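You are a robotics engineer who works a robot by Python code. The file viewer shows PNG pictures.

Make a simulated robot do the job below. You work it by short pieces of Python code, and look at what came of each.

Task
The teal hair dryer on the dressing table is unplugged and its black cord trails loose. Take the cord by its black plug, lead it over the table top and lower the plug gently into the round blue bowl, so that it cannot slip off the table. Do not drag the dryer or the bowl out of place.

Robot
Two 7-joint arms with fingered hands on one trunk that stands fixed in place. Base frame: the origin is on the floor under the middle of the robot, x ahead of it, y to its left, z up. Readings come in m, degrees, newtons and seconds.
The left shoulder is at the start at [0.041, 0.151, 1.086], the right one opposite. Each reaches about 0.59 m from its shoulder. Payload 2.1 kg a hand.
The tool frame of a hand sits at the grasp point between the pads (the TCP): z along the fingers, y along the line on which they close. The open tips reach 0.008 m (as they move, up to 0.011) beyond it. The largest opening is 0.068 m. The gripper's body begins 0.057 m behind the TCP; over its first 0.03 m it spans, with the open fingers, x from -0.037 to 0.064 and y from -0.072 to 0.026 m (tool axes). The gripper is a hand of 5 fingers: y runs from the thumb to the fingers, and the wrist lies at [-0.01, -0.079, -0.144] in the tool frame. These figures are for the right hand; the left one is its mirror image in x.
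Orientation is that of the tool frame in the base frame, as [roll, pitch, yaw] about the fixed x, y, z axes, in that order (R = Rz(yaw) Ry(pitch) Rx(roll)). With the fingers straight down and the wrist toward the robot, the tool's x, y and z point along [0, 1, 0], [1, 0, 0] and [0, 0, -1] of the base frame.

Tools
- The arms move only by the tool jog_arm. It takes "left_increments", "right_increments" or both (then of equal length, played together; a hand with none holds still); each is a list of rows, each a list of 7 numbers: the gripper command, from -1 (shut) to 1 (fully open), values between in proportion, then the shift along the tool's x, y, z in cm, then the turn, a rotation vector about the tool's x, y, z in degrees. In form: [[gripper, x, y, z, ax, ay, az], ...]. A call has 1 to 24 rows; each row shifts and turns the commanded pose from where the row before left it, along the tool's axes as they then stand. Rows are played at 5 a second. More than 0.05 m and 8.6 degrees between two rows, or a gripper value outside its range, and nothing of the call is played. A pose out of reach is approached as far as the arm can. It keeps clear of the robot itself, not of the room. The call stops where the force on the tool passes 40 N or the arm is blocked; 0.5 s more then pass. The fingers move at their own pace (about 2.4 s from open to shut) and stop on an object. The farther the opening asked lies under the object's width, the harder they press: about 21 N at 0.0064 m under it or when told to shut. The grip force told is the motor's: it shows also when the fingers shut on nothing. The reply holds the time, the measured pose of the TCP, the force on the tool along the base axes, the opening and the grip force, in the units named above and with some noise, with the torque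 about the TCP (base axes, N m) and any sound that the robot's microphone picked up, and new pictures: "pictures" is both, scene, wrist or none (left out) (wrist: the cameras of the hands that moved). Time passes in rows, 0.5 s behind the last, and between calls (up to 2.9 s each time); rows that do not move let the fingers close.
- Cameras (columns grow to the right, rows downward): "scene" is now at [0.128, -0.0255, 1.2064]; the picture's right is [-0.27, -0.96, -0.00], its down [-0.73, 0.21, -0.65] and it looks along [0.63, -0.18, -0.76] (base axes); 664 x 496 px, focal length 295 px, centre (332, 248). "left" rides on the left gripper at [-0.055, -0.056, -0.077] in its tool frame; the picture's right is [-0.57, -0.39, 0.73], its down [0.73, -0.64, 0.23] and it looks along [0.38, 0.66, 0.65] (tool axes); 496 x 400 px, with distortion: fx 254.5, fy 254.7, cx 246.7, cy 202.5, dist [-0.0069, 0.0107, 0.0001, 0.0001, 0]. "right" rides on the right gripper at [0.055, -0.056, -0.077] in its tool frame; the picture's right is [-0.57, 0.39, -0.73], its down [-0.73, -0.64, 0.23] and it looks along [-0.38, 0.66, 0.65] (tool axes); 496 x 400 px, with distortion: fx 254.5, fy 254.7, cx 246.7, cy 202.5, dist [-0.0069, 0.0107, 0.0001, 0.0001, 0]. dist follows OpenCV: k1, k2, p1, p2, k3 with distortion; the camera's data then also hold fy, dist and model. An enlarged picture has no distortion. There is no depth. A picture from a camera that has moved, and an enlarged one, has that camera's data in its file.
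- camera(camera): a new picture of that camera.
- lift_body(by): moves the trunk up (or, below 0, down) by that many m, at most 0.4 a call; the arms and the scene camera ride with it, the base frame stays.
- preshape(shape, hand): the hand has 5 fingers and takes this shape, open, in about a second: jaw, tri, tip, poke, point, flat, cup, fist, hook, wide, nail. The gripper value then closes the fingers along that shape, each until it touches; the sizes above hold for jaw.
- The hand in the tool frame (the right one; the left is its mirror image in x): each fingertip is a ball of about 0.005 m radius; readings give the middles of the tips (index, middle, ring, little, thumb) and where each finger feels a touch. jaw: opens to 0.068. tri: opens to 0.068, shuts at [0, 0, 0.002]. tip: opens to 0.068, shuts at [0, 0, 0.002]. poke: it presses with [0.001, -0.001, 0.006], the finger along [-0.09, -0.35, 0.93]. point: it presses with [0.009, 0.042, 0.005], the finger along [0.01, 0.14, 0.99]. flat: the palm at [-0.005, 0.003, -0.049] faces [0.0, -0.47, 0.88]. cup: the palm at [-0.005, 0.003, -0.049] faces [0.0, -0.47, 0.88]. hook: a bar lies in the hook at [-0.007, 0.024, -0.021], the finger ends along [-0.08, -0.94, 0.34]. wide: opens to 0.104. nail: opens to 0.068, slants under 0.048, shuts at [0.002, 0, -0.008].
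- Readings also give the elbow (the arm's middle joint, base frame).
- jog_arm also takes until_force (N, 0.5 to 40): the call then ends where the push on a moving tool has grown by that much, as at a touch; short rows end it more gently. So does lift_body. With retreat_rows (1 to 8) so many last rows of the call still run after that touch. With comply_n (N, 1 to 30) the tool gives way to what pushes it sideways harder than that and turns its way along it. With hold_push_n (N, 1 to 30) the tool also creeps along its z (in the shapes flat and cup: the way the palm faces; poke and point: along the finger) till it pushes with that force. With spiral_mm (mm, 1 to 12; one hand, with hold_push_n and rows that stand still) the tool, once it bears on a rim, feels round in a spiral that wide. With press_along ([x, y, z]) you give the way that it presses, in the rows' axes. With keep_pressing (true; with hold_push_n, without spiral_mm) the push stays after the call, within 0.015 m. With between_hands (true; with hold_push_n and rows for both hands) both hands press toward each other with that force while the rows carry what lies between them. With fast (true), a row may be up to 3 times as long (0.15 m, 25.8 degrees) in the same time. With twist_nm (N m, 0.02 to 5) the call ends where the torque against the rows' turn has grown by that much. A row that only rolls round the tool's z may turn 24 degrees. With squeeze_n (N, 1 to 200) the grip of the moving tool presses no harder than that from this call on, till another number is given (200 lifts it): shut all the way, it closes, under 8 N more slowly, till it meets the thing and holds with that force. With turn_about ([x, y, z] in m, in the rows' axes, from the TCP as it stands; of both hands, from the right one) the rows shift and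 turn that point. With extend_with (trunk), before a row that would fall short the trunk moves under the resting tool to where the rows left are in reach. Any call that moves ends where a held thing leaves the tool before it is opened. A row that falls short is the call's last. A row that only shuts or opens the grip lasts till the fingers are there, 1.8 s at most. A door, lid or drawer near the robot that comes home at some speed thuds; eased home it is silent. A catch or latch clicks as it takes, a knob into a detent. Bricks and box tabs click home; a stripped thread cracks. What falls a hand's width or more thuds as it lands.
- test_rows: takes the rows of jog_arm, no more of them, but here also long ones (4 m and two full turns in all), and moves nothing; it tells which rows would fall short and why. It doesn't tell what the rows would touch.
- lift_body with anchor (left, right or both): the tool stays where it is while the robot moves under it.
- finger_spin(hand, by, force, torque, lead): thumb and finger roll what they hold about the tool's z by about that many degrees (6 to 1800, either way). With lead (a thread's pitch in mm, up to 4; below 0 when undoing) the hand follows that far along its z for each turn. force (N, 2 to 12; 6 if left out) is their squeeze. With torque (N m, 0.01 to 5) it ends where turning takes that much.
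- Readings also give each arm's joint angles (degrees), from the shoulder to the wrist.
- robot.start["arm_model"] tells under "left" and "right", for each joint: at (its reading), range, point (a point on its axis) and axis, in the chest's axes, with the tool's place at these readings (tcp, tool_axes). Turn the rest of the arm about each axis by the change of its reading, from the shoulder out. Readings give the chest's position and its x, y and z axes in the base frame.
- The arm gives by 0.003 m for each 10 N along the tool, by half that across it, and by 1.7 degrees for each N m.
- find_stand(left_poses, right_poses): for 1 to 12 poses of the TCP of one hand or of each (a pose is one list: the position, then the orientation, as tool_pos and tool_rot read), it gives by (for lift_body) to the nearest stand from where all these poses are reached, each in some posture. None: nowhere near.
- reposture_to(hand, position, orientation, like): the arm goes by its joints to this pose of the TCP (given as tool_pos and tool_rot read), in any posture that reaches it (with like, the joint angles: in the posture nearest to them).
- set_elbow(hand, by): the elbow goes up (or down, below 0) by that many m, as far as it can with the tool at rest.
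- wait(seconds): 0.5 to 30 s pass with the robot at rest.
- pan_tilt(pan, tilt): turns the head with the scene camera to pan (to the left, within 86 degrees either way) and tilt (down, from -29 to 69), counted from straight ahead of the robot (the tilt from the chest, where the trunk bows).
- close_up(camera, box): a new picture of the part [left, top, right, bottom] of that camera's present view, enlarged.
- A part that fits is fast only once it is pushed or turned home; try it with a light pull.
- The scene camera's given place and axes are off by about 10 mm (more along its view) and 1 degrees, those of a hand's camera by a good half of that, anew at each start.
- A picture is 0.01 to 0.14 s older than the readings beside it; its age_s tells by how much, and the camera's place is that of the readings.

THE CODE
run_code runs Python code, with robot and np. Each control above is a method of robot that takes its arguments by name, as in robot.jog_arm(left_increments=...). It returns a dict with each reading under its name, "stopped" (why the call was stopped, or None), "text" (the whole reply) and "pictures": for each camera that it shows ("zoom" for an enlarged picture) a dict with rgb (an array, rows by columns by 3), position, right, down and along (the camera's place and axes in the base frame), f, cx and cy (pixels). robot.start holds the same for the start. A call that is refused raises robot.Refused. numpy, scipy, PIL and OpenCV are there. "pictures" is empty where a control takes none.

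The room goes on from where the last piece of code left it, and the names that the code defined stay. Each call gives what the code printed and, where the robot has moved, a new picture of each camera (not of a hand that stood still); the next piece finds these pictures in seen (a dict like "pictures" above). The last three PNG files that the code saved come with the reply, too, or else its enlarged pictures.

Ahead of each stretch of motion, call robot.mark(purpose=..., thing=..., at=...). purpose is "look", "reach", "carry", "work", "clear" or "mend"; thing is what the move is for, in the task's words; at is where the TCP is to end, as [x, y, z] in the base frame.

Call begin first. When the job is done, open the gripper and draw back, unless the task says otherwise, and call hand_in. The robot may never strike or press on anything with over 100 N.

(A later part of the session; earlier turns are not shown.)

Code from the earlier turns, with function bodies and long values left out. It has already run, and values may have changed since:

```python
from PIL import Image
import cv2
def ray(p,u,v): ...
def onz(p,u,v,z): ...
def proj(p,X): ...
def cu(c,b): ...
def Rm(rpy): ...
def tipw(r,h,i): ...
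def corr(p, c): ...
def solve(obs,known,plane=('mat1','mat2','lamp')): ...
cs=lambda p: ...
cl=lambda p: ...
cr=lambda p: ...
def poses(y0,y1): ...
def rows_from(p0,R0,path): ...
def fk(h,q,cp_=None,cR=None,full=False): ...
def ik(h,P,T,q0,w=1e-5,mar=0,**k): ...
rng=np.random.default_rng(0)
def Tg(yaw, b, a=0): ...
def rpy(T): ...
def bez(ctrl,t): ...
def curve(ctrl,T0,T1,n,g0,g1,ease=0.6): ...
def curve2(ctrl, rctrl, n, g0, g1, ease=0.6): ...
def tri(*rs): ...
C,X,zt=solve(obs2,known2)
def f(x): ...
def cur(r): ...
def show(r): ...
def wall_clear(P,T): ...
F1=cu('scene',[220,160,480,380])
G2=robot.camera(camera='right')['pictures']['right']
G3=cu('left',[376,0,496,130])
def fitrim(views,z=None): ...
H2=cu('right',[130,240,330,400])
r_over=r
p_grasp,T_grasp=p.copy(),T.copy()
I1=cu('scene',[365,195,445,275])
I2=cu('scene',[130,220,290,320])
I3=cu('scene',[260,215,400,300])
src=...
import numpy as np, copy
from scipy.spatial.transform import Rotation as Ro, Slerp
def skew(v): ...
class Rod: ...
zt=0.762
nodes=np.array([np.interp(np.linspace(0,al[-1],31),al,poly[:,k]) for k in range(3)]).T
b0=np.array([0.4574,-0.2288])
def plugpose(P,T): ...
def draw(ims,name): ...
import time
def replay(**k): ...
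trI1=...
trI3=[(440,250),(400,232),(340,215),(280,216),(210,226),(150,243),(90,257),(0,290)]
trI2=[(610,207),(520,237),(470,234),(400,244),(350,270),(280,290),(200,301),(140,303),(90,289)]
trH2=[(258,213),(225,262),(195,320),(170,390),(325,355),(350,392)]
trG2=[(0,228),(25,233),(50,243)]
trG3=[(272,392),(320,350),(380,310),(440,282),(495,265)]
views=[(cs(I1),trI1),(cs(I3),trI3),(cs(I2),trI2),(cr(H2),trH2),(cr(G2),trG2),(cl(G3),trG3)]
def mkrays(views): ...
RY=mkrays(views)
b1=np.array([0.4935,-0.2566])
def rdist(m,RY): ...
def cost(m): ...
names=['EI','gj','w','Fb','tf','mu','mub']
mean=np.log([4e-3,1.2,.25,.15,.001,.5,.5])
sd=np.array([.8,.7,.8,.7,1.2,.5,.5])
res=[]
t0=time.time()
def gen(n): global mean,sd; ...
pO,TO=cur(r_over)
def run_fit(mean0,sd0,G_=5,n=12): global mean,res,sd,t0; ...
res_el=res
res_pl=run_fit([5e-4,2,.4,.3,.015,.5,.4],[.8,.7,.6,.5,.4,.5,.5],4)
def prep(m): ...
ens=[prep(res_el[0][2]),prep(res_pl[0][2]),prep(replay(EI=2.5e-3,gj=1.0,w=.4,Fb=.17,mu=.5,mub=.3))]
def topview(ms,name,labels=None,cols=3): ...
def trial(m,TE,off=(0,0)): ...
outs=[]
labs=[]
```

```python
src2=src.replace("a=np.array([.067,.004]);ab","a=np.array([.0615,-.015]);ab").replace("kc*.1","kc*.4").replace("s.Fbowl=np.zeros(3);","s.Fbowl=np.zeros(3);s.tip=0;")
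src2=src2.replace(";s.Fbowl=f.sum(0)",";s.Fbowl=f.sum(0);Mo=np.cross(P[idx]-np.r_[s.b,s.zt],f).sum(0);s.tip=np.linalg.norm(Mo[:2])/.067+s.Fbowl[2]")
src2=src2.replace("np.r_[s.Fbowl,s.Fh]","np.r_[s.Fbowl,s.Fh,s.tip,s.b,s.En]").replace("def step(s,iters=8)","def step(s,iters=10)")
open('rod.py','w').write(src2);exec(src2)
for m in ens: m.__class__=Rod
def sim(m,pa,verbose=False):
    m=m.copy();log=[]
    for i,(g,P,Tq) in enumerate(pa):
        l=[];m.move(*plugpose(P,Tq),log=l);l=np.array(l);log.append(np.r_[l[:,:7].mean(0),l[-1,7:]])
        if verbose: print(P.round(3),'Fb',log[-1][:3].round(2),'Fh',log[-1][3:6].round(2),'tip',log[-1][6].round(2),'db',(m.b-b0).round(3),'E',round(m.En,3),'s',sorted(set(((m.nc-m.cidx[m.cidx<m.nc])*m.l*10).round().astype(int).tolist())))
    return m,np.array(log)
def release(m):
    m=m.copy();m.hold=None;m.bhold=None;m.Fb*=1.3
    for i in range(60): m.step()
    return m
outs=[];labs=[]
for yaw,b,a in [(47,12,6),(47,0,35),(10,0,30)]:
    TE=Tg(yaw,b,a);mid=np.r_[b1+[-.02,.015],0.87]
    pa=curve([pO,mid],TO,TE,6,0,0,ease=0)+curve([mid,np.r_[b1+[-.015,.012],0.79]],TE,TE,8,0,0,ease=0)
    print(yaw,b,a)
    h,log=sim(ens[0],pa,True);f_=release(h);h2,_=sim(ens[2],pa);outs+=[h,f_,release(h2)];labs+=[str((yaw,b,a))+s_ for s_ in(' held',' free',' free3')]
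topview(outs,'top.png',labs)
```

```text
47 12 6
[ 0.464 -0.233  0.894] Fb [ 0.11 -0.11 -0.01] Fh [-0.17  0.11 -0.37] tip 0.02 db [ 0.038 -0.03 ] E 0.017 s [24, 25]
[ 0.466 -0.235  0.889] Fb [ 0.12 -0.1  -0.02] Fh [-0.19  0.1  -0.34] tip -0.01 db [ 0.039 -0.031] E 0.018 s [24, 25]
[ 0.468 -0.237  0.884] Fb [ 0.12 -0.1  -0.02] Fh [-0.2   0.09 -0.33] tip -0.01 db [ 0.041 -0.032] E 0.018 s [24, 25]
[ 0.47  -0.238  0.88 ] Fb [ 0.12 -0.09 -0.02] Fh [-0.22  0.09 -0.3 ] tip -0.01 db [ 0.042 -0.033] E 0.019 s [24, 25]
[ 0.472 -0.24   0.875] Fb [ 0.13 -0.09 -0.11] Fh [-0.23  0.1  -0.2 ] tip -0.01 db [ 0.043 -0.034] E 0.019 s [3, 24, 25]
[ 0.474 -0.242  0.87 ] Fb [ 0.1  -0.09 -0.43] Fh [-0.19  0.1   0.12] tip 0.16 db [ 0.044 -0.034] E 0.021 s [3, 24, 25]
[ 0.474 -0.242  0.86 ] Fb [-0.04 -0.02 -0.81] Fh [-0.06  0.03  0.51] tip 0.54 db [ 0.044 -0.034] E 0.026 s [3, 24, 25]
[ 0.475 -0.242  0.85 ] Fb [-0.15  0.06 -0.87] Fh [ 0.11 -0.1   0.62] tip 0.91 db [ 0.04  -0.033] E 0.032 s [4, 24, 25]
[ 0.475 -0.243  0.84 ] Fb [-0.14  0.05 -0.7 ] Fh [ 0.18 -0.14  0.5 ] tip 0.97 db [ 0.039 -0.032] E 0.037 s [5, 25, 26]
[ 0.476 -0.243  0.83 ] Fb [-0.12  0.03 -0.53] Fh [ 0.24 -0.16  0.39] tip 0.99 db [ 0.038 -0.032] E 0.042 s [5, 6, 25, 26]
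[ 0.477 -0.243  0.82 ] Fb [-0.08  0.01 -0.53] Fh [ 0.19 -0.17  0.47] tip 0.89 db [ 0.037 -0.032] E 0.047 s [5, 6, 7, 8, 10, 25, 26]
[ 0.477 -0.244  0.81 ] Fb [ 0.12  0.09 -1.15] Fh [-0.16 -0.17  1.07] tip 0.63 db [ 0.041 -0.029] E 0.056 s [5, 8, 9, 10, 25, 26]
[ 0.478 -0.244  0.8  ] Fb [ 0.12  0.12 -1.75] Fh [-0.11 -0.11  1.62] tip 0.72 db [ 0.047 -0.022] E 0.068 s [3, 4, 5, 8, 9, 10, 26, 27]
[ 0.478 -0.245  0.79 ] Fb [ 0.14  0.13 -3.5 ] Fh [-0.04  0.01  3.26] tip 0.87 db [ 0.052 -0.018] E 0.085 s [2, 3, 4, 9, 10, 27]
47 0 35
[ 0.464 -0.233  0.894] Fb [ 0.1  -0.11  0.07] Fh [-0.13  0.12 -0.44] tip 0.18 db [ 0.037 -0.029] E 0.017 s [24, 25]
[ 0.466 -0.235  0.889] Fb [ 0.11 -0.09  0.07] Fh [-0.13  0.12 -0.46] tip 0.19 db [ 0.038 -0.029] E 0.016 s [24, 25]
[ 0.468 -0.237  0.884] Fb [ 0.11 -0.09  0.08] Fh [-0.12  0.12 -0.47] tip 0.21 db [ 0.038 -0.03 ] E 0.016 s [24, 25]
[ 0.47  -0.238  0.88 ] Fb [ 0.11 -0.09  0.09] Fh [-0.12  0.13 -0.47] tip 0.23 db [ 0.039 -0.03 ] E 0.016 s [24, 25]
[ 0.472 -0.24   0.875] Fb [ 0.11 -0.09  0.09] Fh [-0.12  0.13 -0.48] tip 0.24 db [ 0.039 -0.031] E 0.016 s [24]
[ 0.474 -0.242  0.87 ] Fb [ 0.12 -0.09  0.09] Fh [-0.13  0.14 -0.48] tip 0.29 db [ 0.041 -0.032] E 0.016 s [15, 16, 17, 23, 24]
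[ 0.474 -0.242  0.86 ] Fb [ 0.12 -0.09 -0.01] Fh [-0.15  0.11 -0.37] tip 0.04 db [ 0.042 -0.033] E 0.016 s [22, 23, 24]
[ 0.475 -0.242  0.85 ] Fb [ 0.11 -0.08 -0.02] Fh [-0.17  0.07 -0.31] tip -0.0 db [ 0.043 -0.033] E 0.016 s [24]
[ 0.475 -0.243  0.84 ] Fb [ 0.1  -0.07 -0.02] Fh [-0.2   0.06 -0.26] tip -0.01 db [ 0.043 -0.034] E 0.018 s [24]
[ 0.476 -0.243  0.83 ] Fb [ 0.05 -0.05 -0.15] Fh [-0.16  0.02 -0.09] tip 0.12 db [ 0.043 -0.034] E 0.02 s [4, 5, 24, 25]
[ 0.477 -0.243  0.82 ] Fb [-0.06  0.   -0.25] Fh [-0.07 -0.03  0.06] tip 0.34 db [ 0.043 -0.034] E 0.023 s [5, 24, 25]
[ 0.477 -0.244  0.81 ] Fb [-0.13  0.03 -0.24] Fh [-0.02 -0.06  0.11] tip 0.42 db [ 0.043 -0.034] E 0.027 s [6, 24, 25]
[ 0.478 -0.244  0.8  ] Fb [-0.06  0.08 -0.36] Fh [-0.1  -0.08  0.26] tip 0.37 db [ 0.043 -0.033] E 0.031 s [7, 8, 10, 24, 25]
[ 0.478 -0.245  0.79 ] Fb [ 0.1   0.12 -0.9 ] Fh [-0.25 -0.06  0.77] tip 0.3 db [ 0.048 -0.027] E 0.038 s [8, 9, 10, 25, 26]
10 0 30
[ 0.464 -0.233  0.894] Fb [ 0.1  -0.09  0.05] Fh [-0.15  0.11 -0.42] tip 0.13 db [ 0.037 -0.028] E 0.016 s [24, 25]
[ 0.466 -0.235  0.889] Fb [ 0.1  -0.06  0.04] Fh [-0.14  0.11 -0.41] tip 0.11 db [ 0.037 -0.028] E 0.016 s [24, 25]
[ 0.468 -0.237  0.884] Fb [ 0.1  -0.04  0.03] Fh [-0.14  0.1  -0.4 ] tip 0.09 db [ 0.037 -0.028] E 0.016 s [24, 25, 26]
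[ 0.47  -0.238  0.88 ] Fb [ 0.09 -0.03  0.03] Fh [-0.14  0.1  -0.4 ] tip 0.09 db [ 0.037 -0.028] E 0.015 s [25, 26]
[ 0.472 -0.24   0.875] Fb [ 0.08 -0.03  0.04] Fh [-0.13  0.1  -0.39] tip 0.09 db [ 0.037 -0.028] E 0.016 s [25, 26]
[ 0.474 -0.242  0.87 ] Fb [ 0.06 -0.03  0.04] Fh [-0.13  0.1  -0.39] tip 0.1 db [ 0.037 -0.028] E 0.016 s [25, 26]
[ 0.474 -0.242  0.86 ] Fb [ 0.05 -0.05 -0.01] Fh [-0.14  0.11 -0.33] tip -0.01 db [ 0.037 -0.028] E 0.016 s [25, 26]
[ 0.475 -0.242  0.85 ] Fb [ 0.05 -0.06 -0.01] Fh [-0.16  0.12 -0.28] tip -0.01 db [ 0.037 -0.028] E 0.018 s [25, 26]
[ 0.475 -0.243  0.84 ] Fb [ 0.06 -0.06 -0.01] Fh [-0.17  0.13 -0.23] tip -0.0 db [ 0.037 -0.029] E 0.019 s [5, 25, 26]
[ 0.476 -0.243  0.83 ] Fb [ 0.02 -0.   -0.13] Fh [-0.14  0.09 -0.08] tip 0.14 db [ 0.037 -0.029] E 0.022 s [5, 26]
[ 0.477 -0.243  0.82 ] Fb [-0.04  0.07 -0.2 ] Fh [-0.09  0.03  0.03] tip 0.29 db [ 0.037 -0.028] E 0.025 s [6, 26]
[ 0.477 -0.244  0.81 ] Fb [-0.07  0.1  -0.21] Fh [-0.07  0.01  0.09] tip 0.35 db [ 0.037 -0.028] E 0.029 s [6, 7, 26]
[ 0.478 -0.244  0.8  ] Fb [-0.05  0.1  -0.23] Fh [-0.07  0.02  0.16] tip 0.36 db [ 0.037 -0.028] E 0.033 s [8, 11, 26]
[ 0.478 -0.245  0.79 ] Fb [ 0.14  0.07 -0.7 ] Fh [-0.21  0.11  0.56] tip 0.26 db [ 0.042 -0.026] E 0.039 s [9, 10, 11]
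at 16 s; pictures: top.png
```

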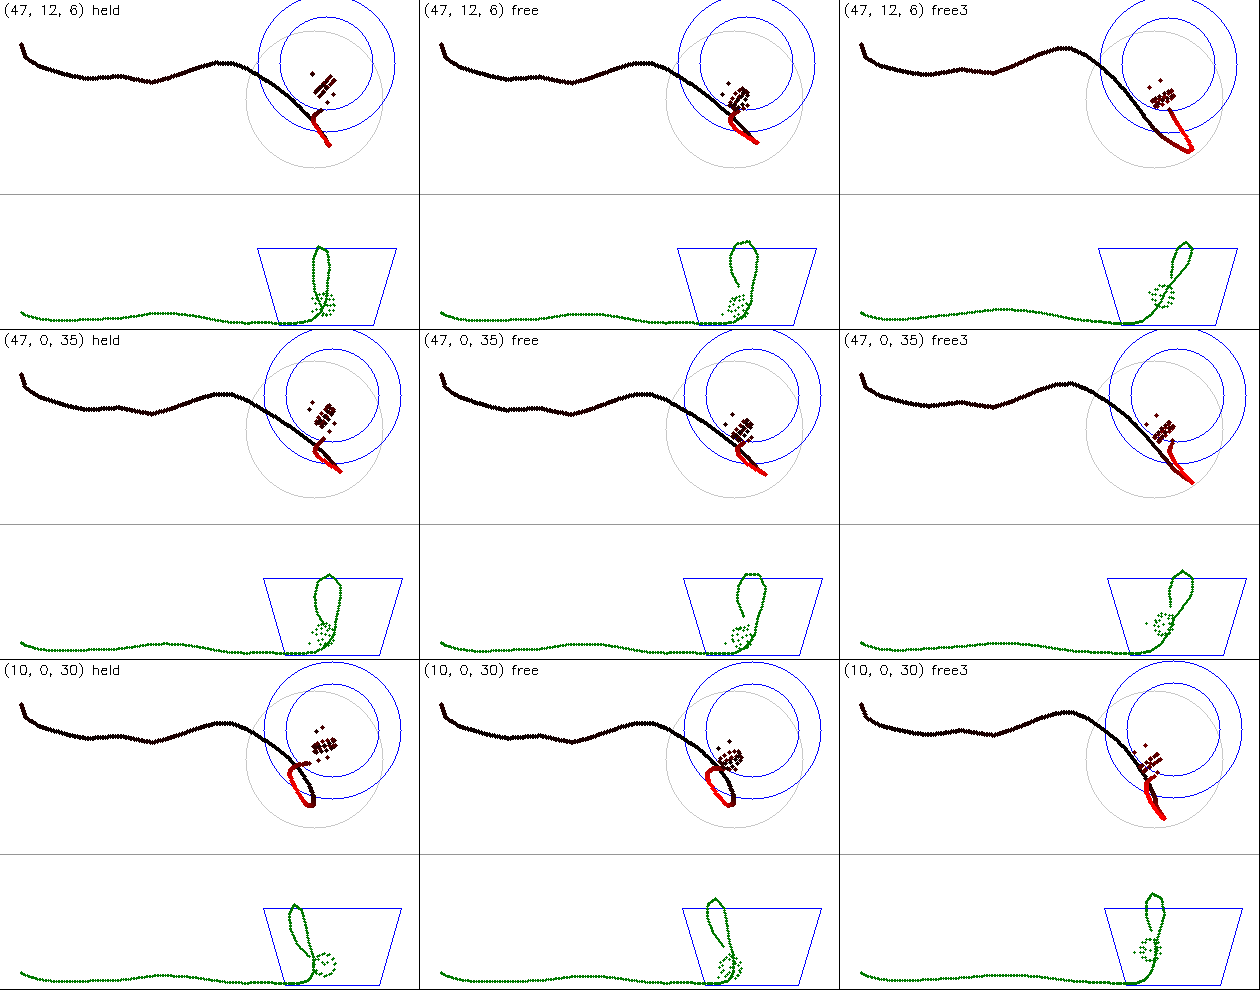

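```python
def line(pts,step=0.01):
    out=[]
    for (P0_,T0_),(P1_,T1_) in zip(pts[:-1],pts[1:]):
        n=int(max(np.linalg.norm(np.array(P1_)-P0_)/step,Ro.from_matrix(T1_@T0_.T).magnitude()/np.radians(5)))+1
        out+=curve([P0_,P1_],T0_,T1_,n,-1,-1,ease=0)
    return out
def summ(tag,m,pa):
    h,log=sim(m,pa);f_=release(h)
    print(tag,'tip',log[:,6].max().round(2),'maxdb',np.linalg.norm(log[:,7:9]-b0,axis=1).max().round(3),'held db',(h.b-b0).round(3),'Fh',log[-1,3:6].round(2),'| db',(f_.b-b0).round(3),'plug',(f_.pts()[f_.nc]-np.r_[f_.b,zt]).round(3),'F',f_.Fbowl.round(2),'tip',round(f_.tip,2),'E',round(f_.En,3))
    return h,f_
outs=[];labs=[];plans={}
for yaw,b,a in [(30,0,35),(15,0,35),(30,-15,35)]:
    TE=Tg(yaw,b,a);off=np.array([-.03,.025])
    plans[(yaw,b,a)]=line([(pO,TO),(np.r_[b1+off,0.87],TE),(np.r_[b1+off,0.80],TE),(np.r_[b0+off*1.15,0.793],TE),(np.r_[b0+off,0.788],TE)])
for yaw in (135,165):
    TE=Tg(yaw,0,15);yv=TE[:2,1]/np.linalg.norm(TE[:2,1]);xv=TE[:2,0]
    off=.015*yv+.02*xv
    plans[('hi',yaw)]=line([(pO,TO),([.44,-.16,1.0],Tg(70,0,15)),([.48,-.2,1.04],TE),(np.r_[b1+off,0.95],TE),(np.r_[b1+off,0.79],TE)])
for k,pa in plans.items():
    sub=pa[len(pa)%3-1 if len(pa)%3 else 2::3]
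    print(k,robot.test_rows(right_increments=rows_from(pO,TO,sub))['text'].split('\n')[0][:170])
    for m in (ens[0],ens[2]):
        h,f_=summ('  ',m,pa);outs.append(f_);labs.append(str(k))
topview(outs,'top.png',labs,cols=4)
```

```text
(30, 0, 35) right hand would fall short: row 3, 4, 5 (row 3: the arm is stretched; short by 0.025 m and 5.0 degrees; another posture of the arm reaches the last pose; with extend_wit
   tip 1.12 maxdb 0.047 held db [-0.005  0.003] Fh [ 0.09 -0.2   0.7 ] | db [-0.005  0.003] plug [-0.042  0.03   0.025] F [-0.01 -0.1  -0.01] tip 0.07 E 0.023
   tip 1.87 maxdb 0.052 held db [-0.005  0.001] Fh [-0.11 -0.37  2.15] | db [-0.005  0.001] plug [-0.041  0.029  0.044] F [-0.1  -0.11  0.03] tip 0.14 E 0.024
(15, 0, 35) right hand would fall short: row 4, 5, 6 (row 4: the arm is stretched; short by 0.022 m and 4.0 degrees; another posture of the arm reaches the last pose; with extend_wit
   tip 1.11 maxdb 0.046 held db [-0.004  0.004] Fh [ 0.16 -0.2   0.53] | db [-0.004  0.004] plug [-0.038  0.034  0.024] F [ 0.02 -0.06 -0.04] tip 0.07 E 0.022
   tip 1.91 maxdb 0.051 held db [-0.007  0.002] Fh [ 0.08 -0.38  1.64] | db [-0.007  0.002] plug [-0.041  0.028  0.043] F [-0.1  -0.11  0.03] tip 0.13 E 0.024
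(30, -15, 35) right hand would fall short: row 3, 4, 5, 6, 7, 8 (row 3: the arm is stretched; short by 0.007 m and 9.0 degrees; the last pose is in reach with the trunk moved by -0.05 
   tip 1.09 maxdb 0.048 held db [-0.002  0.001] Fh [ 0.12 -0.22  0.53] | db [-0.002  0.001] plug [-0.044  0.027  0.025] F [-0.02 -0.1  -0.  ] tip 0.08 E 0.023
   tip 1.79 maxdb 0.055 held db [-0.004 -0.002] Fh [-0.15 -0.4   1.86] | db [-0.005 -0.002] plug [-0.042  0.024  0.04 ] F [-0.11 -0.1   0.01] tip 0.12 E 0.025
('hi', 135) right hand would fall short: row 9, 10, 11, 12, 13, 14, 15, 16, 17, 18 (row 9: the arm is stretched; short by 0.009 m and 7.0 degrees; the last pose is in reach with the 
   tip 0.32 maxdb 0.056 held db [ 0.044 -0.034] Fh [ 0.07  0.19 -0.24] | db [ 0.044 -0.034] plug [-0.019  0.031  0.029] F [-0.01  0.12 -0.61] tip -0.08 E 0.008
   tip 0.4 maxdb 0.078 held db [ 0.053 -0.044] Fh [ 0.13  0.1  -0.14] | db [ 0.053 -0.043] plug [-0.021  0.041  0.029] F [ 0.    0.17 -0.58] tip 0.02 E 0.014
('hi', 165) right hand would fall short: row 10, 11, 12, 13, 14, 15, 16, 17, 18, 19, 20 (row 10: the arm is stretched; short by 0.009 m and 11.0 degrees; no clear posture reaches the
   tip 0.31 maxdb 0.061 held db [ 0.048 -0.037] Fh [ 0.04  0.12 -0.22] | db [ 0.048 -0.037] plug [-0.033  0.03   0.029] F [-0.02  0.09 -0.6 ] tip -0.14 E 0.008
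   tip 0.38 maxdb 0.083 held db [ 0.052 -0.046] Fh [ 0.15  0.05 -0.12] | db [ 0.052 -0.045] plug [-0.032  0.035  0.03 ] F [-0.    0.13 -0.57] tip -0.03 E 0.014
at 16 s; pictures: scene, top.png
```

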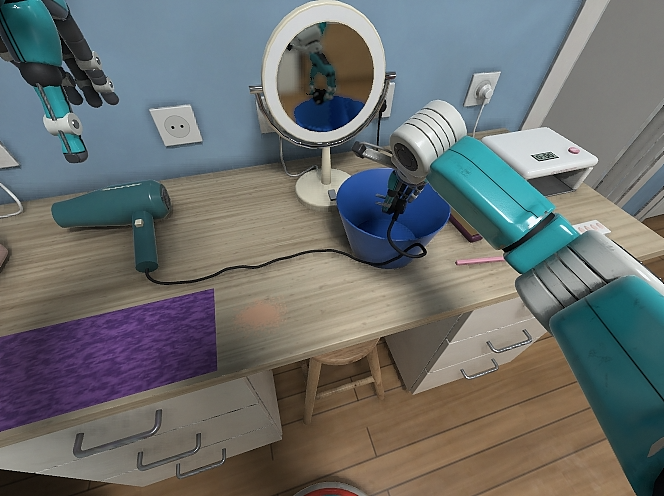

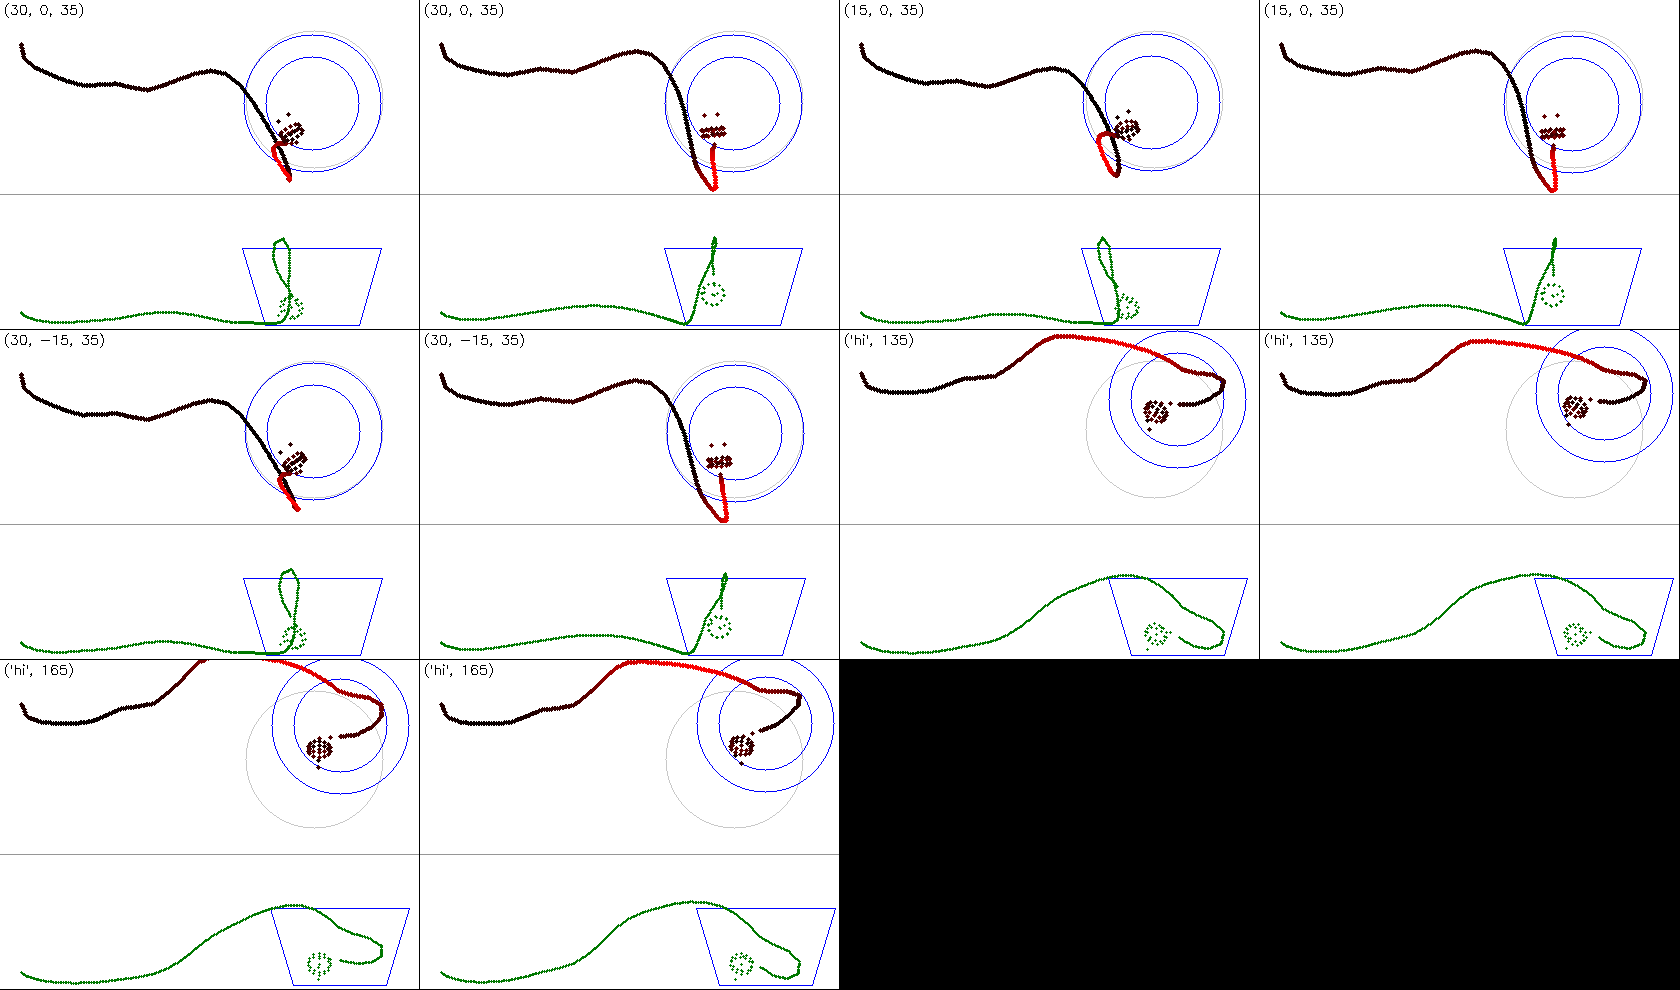

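```python
sh=np.array([0.0436,-0.1485,1.086])
for q4 in (2,10,20,30,40,50): 
    pts=fk('right',[55,30,-50,q4,30,-60,60],full=True)[2];print(q4,np.linalg.norm(pts[5]-pts[1]).round(3),end='; ')
print()
h,log=sim(ens[2],plans[('hi',135)],True)
```

```text
2 0.421; 10 0.423; 20 0.422; 30 0.419; 40 0.412; 50 0.402; 
[ 0.46  -0.226  0.907] Fb [ 0.13 -0.13  0.12] Fh [-0.17  0.2  -0.4 ] tip 0.29 db [ 0.04  -0.031] E 0.025 s [24, 25]
[ 0.459 -0.221  0.914] Fb [ 0.13 -0.11  0.11] Fh [-0.11  0.2  -0.47] tip 0.28 db [ 0.04  -0.032] E 0.024 s [24, 25]
[ 0.457 -0.215  0.922] Fb [ 0.12 -0.11  0.1 ] Fh [-0.07  0.2  -0.52] tip 0.28 db [ 0.041 -0.032] E 0.023 s [24, 25]
[ 0.455 -0.21   0.93 ] Fb [ 0.11 -0.11  0.1 ] Fh [-0.05  0.21 -0.56] tip 0.28 db [ 0.041 -0.033] E 0.022 s [24, 25]
[ 0.454 -0.204  0.938] Fb [ 0.09 -0.1   0.09] Fh [-0.03  0.21 -0.58] tip 0.27 db [ 0.041 -0.033] E 0.022 s [24, 25]
[ 0.452 -0.199  0.946] Fb [ 0.09 -0.09  0.08] Fh [-0.02  0.2  -0.59] tip 0.27 db [ 0.041 -0.033] E 0.022 s [24, 25]
[ 0.45  -0.193  0.953] Fb [ 0.08 -0.08  0.07] Fh [-0.01  0.19 -0.6 ] tip 0.24 db [ 0.041 -0.033] E 0.022 s [24, 25]
[ 0.449 -0.188  0.961] Fb [ 0.06 -0.05  0.05] Fh [-0.01  0.18 -0.61] tip 0.2 db [ 0.041 -0.033] E 0.022 s [23, 24]
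[ 0.447 -0.182  0.969] Fb [ 0.05 -0.03  0.04] Fh [ 0.    0.18 -0.62] tip 0.16 db [ 0.041 -0.033] E 0.022 s [23, 24]
[ 0.445 -0.177  0.977] Fb [ 0.04 -0.03  0.03] Fh [ 0.    0.17 -0.63] tip 0.15 db [ 0.041 -0.033] E 0.022 s [23, 24]
[ 0.443 -0.171  0.984] Fb [ 0.05 -0.03  0.04] Fh [ 0.    0.17 -0.63] tip 0.17 db [ 0.041 -0.033] E 0.022 s [23, 24]
[ 0.442 -0.166  0.992] Fb [ 0.05 -0.03  0.04] Fh [-0.    0.17 -0.64] tip 0.18 db [ 0.041 -0.033] E 0.022 s [23, 24]
[ 0.44 -0.16  1.  ] Fb [ 0.05 -0.04  0.03] Fh [-0.    0.17 -0.64] tip 0.18 db [ 0.041 -0.033] E 0.022 s [24]
[ 0.443 -0.163  1.003] Fb [ 0.06 -0.07  0.03] Fh [-0.01  0.18 -0.64] tip 0.23 db [ 0.041 -0.033] E 0.024 s [24]
[ 0.446 -0.166  1.006] Fb [ 0.08 -0.12  0.03] Fh [-0.04  0.2  -0.63] tip 0.29 db [ 0.041 -0.033] E 0.027 s [24]
[ 0.449 -0.169  1.009] Fb [ 0.1  -0.14  0.02] Fh [-0.06  0.22 -0.63] tip 0.34 db [ 0.042 -0.034] E 0.029 s [24]
[ 0.452 -0.172  1.012] Fb [ 0.12 -0.15  0.03] Fh [-0.08  0.24 -0.64] tip 0.39 db [ 0.043 -0.035] E 0.031 s [24]
[ 0.455 -0.175  1.015] Fb [ 0.14 -0.13  0.03] Fh [-0.09  0.24 -0.65] tip 0.4 db [ 0.046 -0.038] E 0.033 s [24, 25]
[ 0.458 -0.178  1.018] Fb [ 0.16 -0.12  0.01] Fh [-0.11  0.24 -0.64] tip 0.36 db [ 0.05  -0.041] E 0.034 s [25]
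[ 0.462 -0.182  1.022] Fb [ 0.17 -0.13 -0.02] Fh [-0.12  0.24 -0.62] tip 0.3 db [ 0.056 -0.045] E 0.034 s [26]
[ 0.465 -0.185  1.025] Fb [ 0.07 -0.07 -0.03] Fh [-0.06  0.26 -0.64] tip 0.1 db [ 0.06  -0.049] E 0.027 s []
[ 0.468 -0.188  1.028] Fb [0. 0. 0.] Fh [ 0.02  0.23 -0.67] tip 0.0 db [ 0.06  -0.049] E 0.025 s []
[ 0.471 -0.191  1.031] Fb [0. 0. 0.] Fh [ 0.02  0.24 -0.67] tip 0.0 db [ 0.06  -0.049] E 0.025 s []
[ 0.474 -0.194  1.034] Fb [0. 0. 0.] Fh [ 0.02  0.25 -0.68] tip 0.0 db [ 0.06  -0.049] E 0.026 s []
[ 0.477 -0.197  1.037] Fb [0. 0. 0.] Fh [ 0.01  0.26 -0.68] tip 0.0 db [ 0.06  -0.049] E 0.027 s []
[ 0.48 -0.2   1.04] Fb [0. 0. 0.] Fh [ 0.01  0.26 -0.69] tip 0.0 db [ 0.06  -0.049] E 0.027 s []
[ 0.481 -0.203  1.031] Fb [0. 0. 0.] Fh [ 0.    0.27 -0.69] tip 0.0 db [ 0.06  -0.049] E 0.027 s []
[ 0.482 -0.206  1.022] Fb [0. 0. 0.] Fh [ 0.    0.26 -0.68] tip 0.0 db [ 0.06  -0.049] E 0.026 s []
[ 0.483 -0.21   1.013] Fb [0. 0. 0.] Fh [ 0.    0.26 -0.67] tip 0.0 db [ 0.06  -0.049] E 0.025 s []
[ 0.484 -0.213  1.004] Fb [0. 0. 0.] Fh [ 0.    0.26 -0.66] tip 0.0 db [ 0.06  -0.049] E 0.025 s []
[ 0.485 -0.216  0.995] Fb [0. 0. 0.] Fh [ 0.    0.26 -0.65] tip 0.0 db [ 0.06  -0.049] E 0.024 s []
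[ 0.486 -0.219  0.986] Fb [ 0. -0. -0.] Fh [-0.    0.26 -0.64] tip 0.0 db [ 0.06  -0.049] E 0.024 s [27]
[ 0.487 -0.222  0.977] Fb [ 0.   -0.01 -0.01] Fh [-0.    0.26 -0.63] tip -0.0 db [ 0.06  -0.049] E 0.023 s [27]
[ 0.488 -0.225  0.968] Fb [-0.   -0.01 -0.03] Fh [-0.    0.26 -0.61] tip -0.0 db [ 0.06  -0.049] E 0.022 s [27]
[ 0.489 -0.229  0.959] Fb [-0.   -0.02 -0.04] Fh [-0.    0.26 -0.59] tip -0.0 db [ 0.06  -0.049] E 0.022 s [27]
[ 0.49  -0.232  0.95 ] Fb [ 0.   -0.02 -0.05] Fh [-0.    0.26 -0.57] tip 0.0 db [ 0.06  -0.049] E 0.021 s [27]
[ 0.49  -0.232  0.94 ] Fb [ 0.   -0.02 -0.07] Fh [-0.    0.25 -0.55] tip 0.01 db [ 0.06  -0.049] E 0.02 s [26]
[ 0.49  -0.232  0.93 ] Fb [ 0.   -0.02 -0.08] Fh [-0.01  0.24 -0.53] tip 0.02 db [ 0.06  -0.049] E 0.018 s [26]
[ 0.49  -0.232  0.92 ] Fb [-0.   -0.02 -0.1 ] Fh [-0.    0.23 -0.51] tip 0.02 db [ 0.06  -0.049] E 0.018 s [25, 26]
[ 0.49  -0.232  0.91 ] Fb [ 0.   -0.02 -0.11] Fh [-0.01  0.22 -0.49] tip 0.04 db [ 0.06  -0.049] E 0.017 s [25]
[ 0.49  -0.232  0.9  ] Fb [ 0.01 -0.01 -0.13] Fh [-0.01  0.21 -0.47] tip 0.06 db [ 0.06  -0.049] E 0.016 s [25]
[ 0.49  -0.232  0.89 ] Fb [ 0.01 -0.01 -0.15] Fh [-0.01  0.21 -0.46] tip 0.07 db [ 0.06  -0.049] E 0.016 s [25]
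[ 0.49  -0.232  0.88 ] Fb [ 0.01  0.   -0.16] Fh [-0.02  0.19 -0.44] tip 0.09 db [ 0.06  -0.049] E 0.015 s [25]
[ 0.49  -0.232  0.87 ] Fb [ 0.01 -0.   -0.18] Fh [-0.01  0.2  -0.42] tip 0.09 db [ 0.06  -0.049] E 0.015 s [25]
[ 0.49  -0.232  0.86 ] Fb [-0.    0.   -0.19] Fh [-0.01  0.19 -0.4 ] tip 0.09 db [ 0.06  -0.049] E 0.015 s [25]
[ 0.49  -0.232  0.85 ] Fb [-0.01  0.   -0.21] Fh [ 0.    0.2  -0.39] tip 0.08 db [ 0.06  -0.049] E 0.015 s [25]
[ 0.49  -0.232  0.84 ] Fb [-0.04 -0.01 -0.23] Fh [ 0.02  0.21 -0.36] tip 0.06 db [ 0.06  -0.049] E 0.015 s [25]
[ 0.49  -0.232  0.83 ] Fb [-0.07 -0.02 -0.26] Fh [ 0.04  0.23 -0.34] tip 0.02 db [ 0.06  -0.049] E 0.016 s [25]
[ 0.49  -0.232  0.82 ] Fb [-0.09  0.   -0.3 ] Fh [ 0.07  0.22 -0.3 ] tip 0.03 db [ 0.06  -0.049] E 0.016 s [25]
[ 0.49  -0.232  0.81 ] Fb [-0.14  0.09 -0.4 ] Fh [ 0.13  0.12 -0.2 ] tip 0.04 db [ 0.057 -0.048] E 0.017 s [25]
[ 0.49  -0.232  0.8  ] Fb [-0.13  0.11 -0.42] Fh [ 0.12  0.1  -0.18] tip 0.04 db [ 0.055 -0.046] E 0.018 s [25, 26]
[ 0.49  -0.232  0.79 ] Fb [-0.15  0.09 -0.46] Fh [ 0.13  0.1  -0.14] tip -0.03 db [ 0.053 -0.044] E 0.019 s [26]
at 16 s; pictures: none, as the robot has not moved
```

```python
def reachd(P,T,shp=sh): return np.linalg.norm(P+T@np.array([-.01,-.079,-.144])-shp)
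def sim2(m,pa):
    m=m.copy();log=[];mx=0
    for g,P,Tq in pa:
        l=[];m.move(*plugpose(P,Tq),ds=.003,log=l);l=np.array(l);log.append(np.r_[l[:,:7].mean(0),l[-1,7:],m.X[:,0].max()])
    return m,np.array(log)
candA={
 'A':([pO,[.42,-.10,.94],[.43,-.05,1.04],[.47,-.21,1.01]],[TO,Tg(70,0,0),Tg(120,-15,-15),Tg(125,-10,-10)]),
 'B':([pO,[.41,-.14,.95],[.41,-.10,1.05],[.47,-.21,1.02]],[TO,Tg(70,0,0),Tg(120,-15,-15),Tg(125,-10,-10)]),
 'C':([pO,[.42,-.08,.92],[.42,-.03,1.03],[.47,-.21,1.01]],[TO,Tg(80,0,0),Tg(125,-10,-10),Tg(125,-10,-10)]),
 'D':([pO,[.40,-.15,.97],[.40,-.13,1.08],[.47,-.21,1.04]],[TO,Tg(60,0,-10),Tg(100,-20,-25),Tg(125,-10,-10)]),
}
outs=[];labs=[];stA={}
for k,(c_,r_) in candA.items():
    pa,Ln=curve2(c_,r_,24,-1,-1,ease=.4)
    print(k,round(Ln,3),'ymax',max(P[1] for g,P,T_ in pa).round(3),robot.test_rows(right_increments=rows_from(pO,TO,pa))['text'].split('\n')[0][:170])
    stA[k]=[]
    for m in ens:
        h,log=sim2(m,pa);stA[k].append(h)
        print('   tip',log[:,6].max().round(2),'db',(h.b-b1).round(3),'F',np.linalg.norm(log[:,:2],axis=1)[::3].round(2),'xmax',log[:,-1].max().round(3),'E',round(h.En,3),h.Fh.round(2));outs.append(h);labs.append(k)
topview(outs,'top.png',labs)
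```

```text
A 0.28 ymax -0.111 every row is in reach
   tip 0.55 db [ 0.032 -0.028] F [0.13 0.11 0.1  0.09 0.1  0.17 0.17 0.  ] xmax 0.547 E 0.018 [ 0.01  0.18 -0.65]
   tip 0.71 db [ 0.038 -0.031] F [0.17 0.   0.09 0.15 0.18 0.21 0.21 0.21] xmax 0.539 E 0.031 [-0.1   0.42 -0.59]
   tip 0.65 db [ 0.042 -0.039] F [0.19 0.16 0.14 0.14 0.16 0.21 0.13 0.  ] xmax 0.568 E 0.028 [ 0.01  0.25 -0.65]
B 0.239 ymax -0.144 every row is in reach
   tip 0.44 db [ 0.023 -0.015] F [0.13 0.12 0.11 0.11 0.12 0.17 0.18 0.  ] xmax 0.544 E 0.018 [ 0.01  0.19 -0.66]
   tip 0.73 db [ 0.038 -0.021] F [0.12 0.   0.09 0.15 0.2  0.23 0.21 0.21] xmax 0.539 E 0.03 [-0.13  0.41 -0.64]
   tip 0.57 db [ 0.039 -0.029] F [0.19 0.17 0.15 0.16 0.15 0.2  0.07 0.  ] xmax 0.562 E 0.029 [ 0.01  0.26 -0.67]
C 0.306 ymax -0.095 every row is in reach
   tip 0.58 db [ 0.033 -0.03 ] F [0.14 0.11 0.09 0.08 0.09 0.18 0.17 0.  ] xmax 0.549 E 0.018 [ 0.01  0.18 -0.65]
   tip 0.68 db [ 0.039 -0.035] F [0.18 0.02 0.09 0.13 0.17 0.21 0.21 0.21] xmax 0.539 E 0.031 [-0.11  0.44 -0.67]
   tip 0.68 db [ 0.04  -0.039] F [0.19 0.16 0.14 0.13 0.14 0.22 0.1  0.  ] xmax 0.57 E 0.028 [ 0.01  0.25 -0.65]
D 0.244 ymax -0.159 every row is in reach
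   tip 0.3 db [ 0.001 -0.001] F [0.13 0.12 0.1  0.07 0.08 0.12 0.   0.  ] xmax 0.539 E 0.02 [ 0.01  0.21 -0.68]
   tip 0.61 db [ 0.001 -0.001] F [0.14 0.   0.08 0.12 0.17 0.2  0.11 0.09] xmax 0.539 E 0.024 [-0.01  0.31 -0.56]
   tip 0.45 db [ 0.014 -0.013] F [0.19 0.16 0.14 0.11 0.1  0.18 0.   0.  ] xmax 0.557 E 0.033 [ 0.01  0.29 -0.7 ]
at 16 s; pictures: scene, top.png
```

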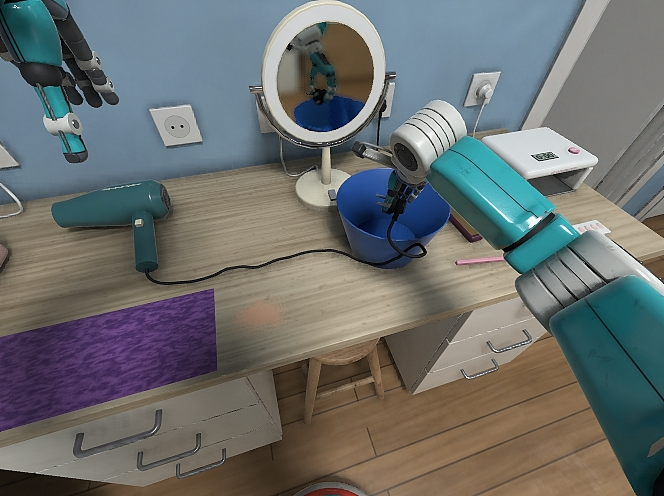

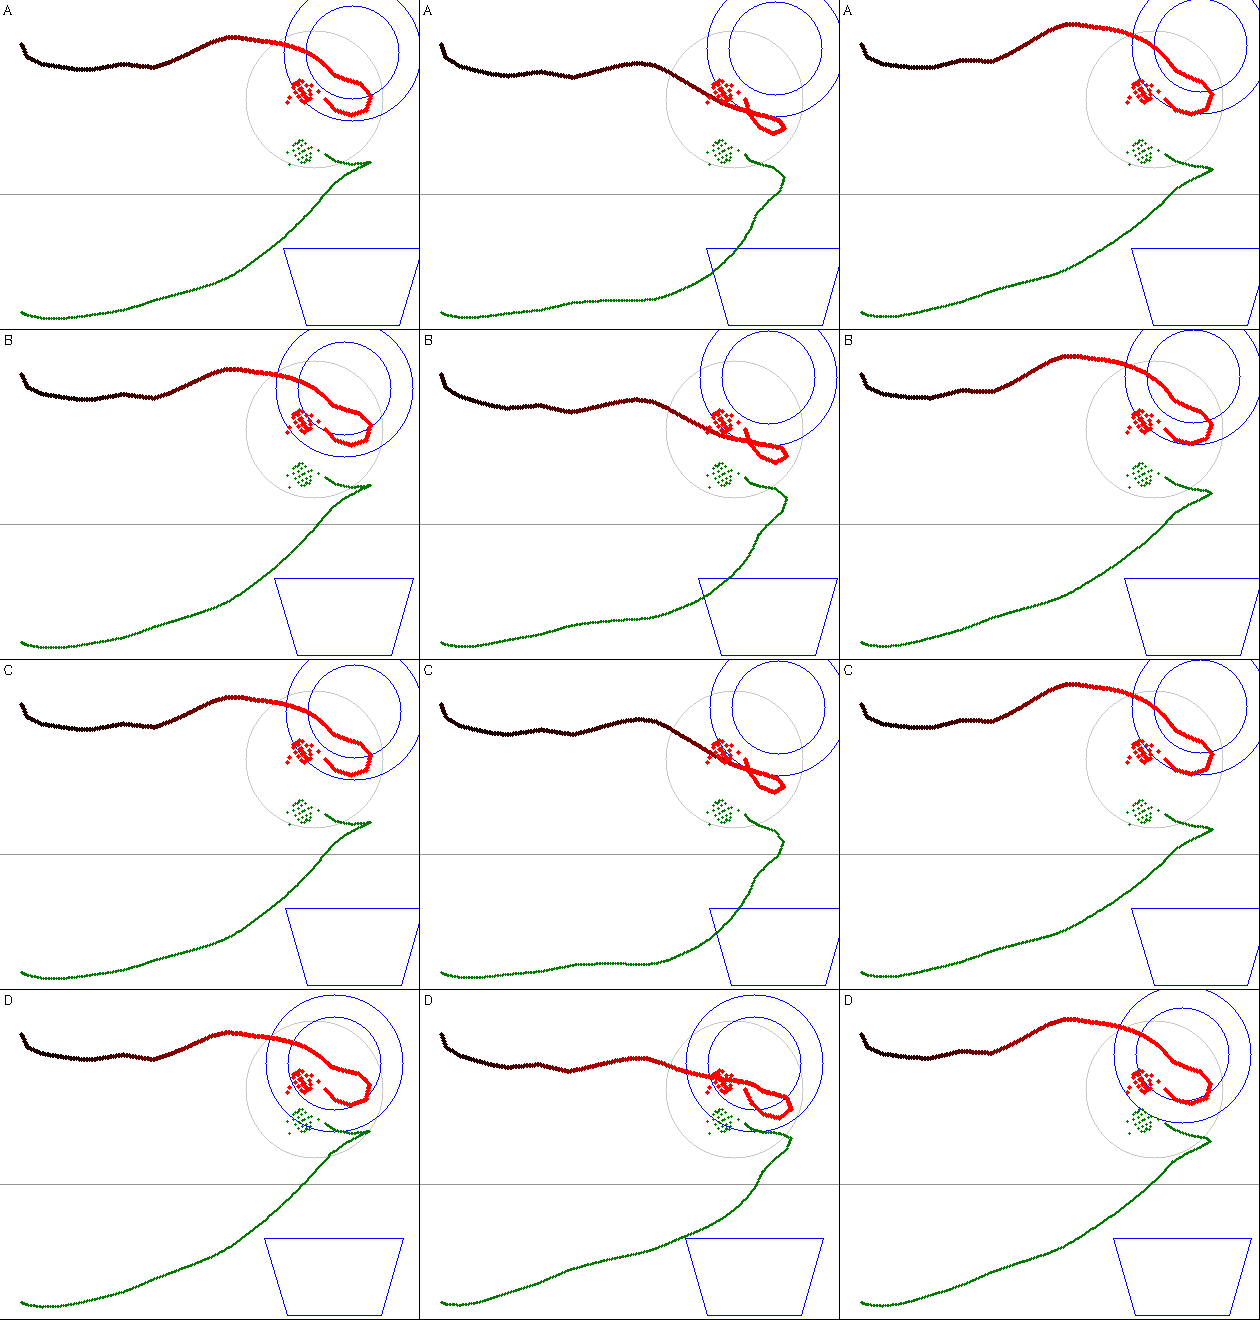

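```python
candA={
 'E':([pO,[.39,-.19,.95],[.36,-.13,1.14],[.46,-.20,1.07]],[TO,Tg(50,10,0),Tg(70,-10,-25),Tg(120,-10,-10)]),
 'F':([pO,[.38,-.20,.95],[.35,-.18,1.15],[.46,-.21,1.07]],[TO,Tg(50,10,0),Tg(80,0,-15),Tg(120,-5,-10)]),
 'G':([pO,[.39,-.18,.96],[.38,-.15,1.16],[.46,-.20,1.09]],[TO,Tg(45,10,0),Tg(60,0,-15),Tg(120,-5,-10)]),
 'H':([pO,[.39,-.19,.95],[.37,-.17,1.13],[.46,-.21,1.08]],[TO,Tg(55,10,0),Tg(80,0,-10),Tg(100,0,-10)]),
}
outs=[];labs=[];stA={};paA={}
for k,(c_,r_) in candA.items():
    pa,Ln=curve2(c_,r_,24,-1,-1,ease=.4);paA[k]=pa
    print(k,round(Ln,3),'ymax',max(P[1] for g,P,T_ in pa).round(3),robot.test_rows(right_increments=rows_from(pO,TO,pa))['text'].split('\n')[0][:170])
    stA[k]=[]
    for m in ens:
        h,log=sim2(m,pa);stA[k].append(h)
        print('   tip',log[:,6].max().round(2),'db',(h.b-b1).round(3),'F',np.linalg.norm(log[:,:2],axis=1)[::2].round(2),'xmax',log[:,-1].max().round(3),'E',round(h.En,3),h.Fh.round(2));outs.append(h);labs.append(k)
topview(outs,'top.png',labs)
```

```text
E 0.28 ymax -0.168 every row is in reach
   tip 0.25 db [ 0. -0.] F [0.13 0.11 0.08 0.04 0.01 0.01 0.   0.   0.   0.   0.   0.  ] xmax 0.539 E 0.022 [ 0.02  0.23 -0.71]
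   tip 0.12 db [ 0. -0.] F [0.07 0.   0.   0.   0.   0.   0.   0.   0.   0.   0.   0.  ] xmax 0.539 E 0.021 [ 0.05  0.3  -0.68]
   tip 0.29 db [ 0.004 -0.004] F [0.19 0.16 0.12 0.06 0.01 0.02 0.04 0.   0.   0.   0.   0.  ] xmax 0.544 E 0.037 [ 0.03  0.32 -0.73]
F 0.281 ymax -0.195 every row is in reach
   tip 0.25 db [ 0. -0.] F [0.13 0.11 0.08 0.03 0.01 0.01 0.   0.   0.   0.   0.   0.  ] xmax 0.539 E 0.023 [ 0.02  0.24 -0.71]
   tip 0.12 db [ 0. -0.] F [0.07 0.   0.   0.   0.   0.   0.   0.   0.   0.   0.   0.  ] xmax 0.539 E 0.021 [ 0.01  0.11 -0.57]
   tip 0.3 db [ 0.004 -0.004] F [0.19 0.16 0.12 0.04 0.01 0.02 0.03 0.   0.   0.   0.   0.  ] xmax 0.541 E 0.038 [ 0.03  0.34 -0.74]
G 0.282 ymax -0.174 every row is in reach
   tip 0.25 db [ 0. -0.] F [0.13 0.11 0.08 0.03 0.01 0.01 0.   0.   0.   0.   0.   0.  ] xmax 0.539 E 0.024 [ 0.03  0.25 -0.73]
   tip 0.12 db [ 0. -0.] F [0.07 0.   0.   0.   0.   0.   0.   0.   0.   0.   0.   0.  ] xmax 0.539 E 0.022 [ 0.04  0.28 -0.68]
   tip 0.29 db [ 0.003 -0.004] F [0.19 0.15 0.11 0.05 0.01 0.01 0.03 0.   0.   0.   0.   0.  ] xmax 0.54 E 0.04 [ 0.03  0.34 -0.76]
H 0.264 ymax -0.188 every row is in reach
   tip 0.25 db [ 0. -0.] F [0.13 0.12 0.09 0.05 0.01 0.02 0.02 0.   0.   0.   0.   0.  ] xmax 0.539 E 0.025 [ 0.04  0.26 -0.72]
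   tip 0.13 db [ 0. -0.] F [0.07 0.   0.   0.   0.   0.   0.   0.   0.   0.   0.   0.  ] xmax 0.539 E 0.022 [ 0.05  0.26 -0.65]
   tip 0.29 db [ 0.004 -0.004] F [0.19 0.16 0.13 0.07 0.02 0.03 0.04 0.03 0.   0.   0.   0.  ] xmax 0.539 E 0.041 [ 0.05  0.35 -0.74]
at 16 s; pictures: scene, top.png
```

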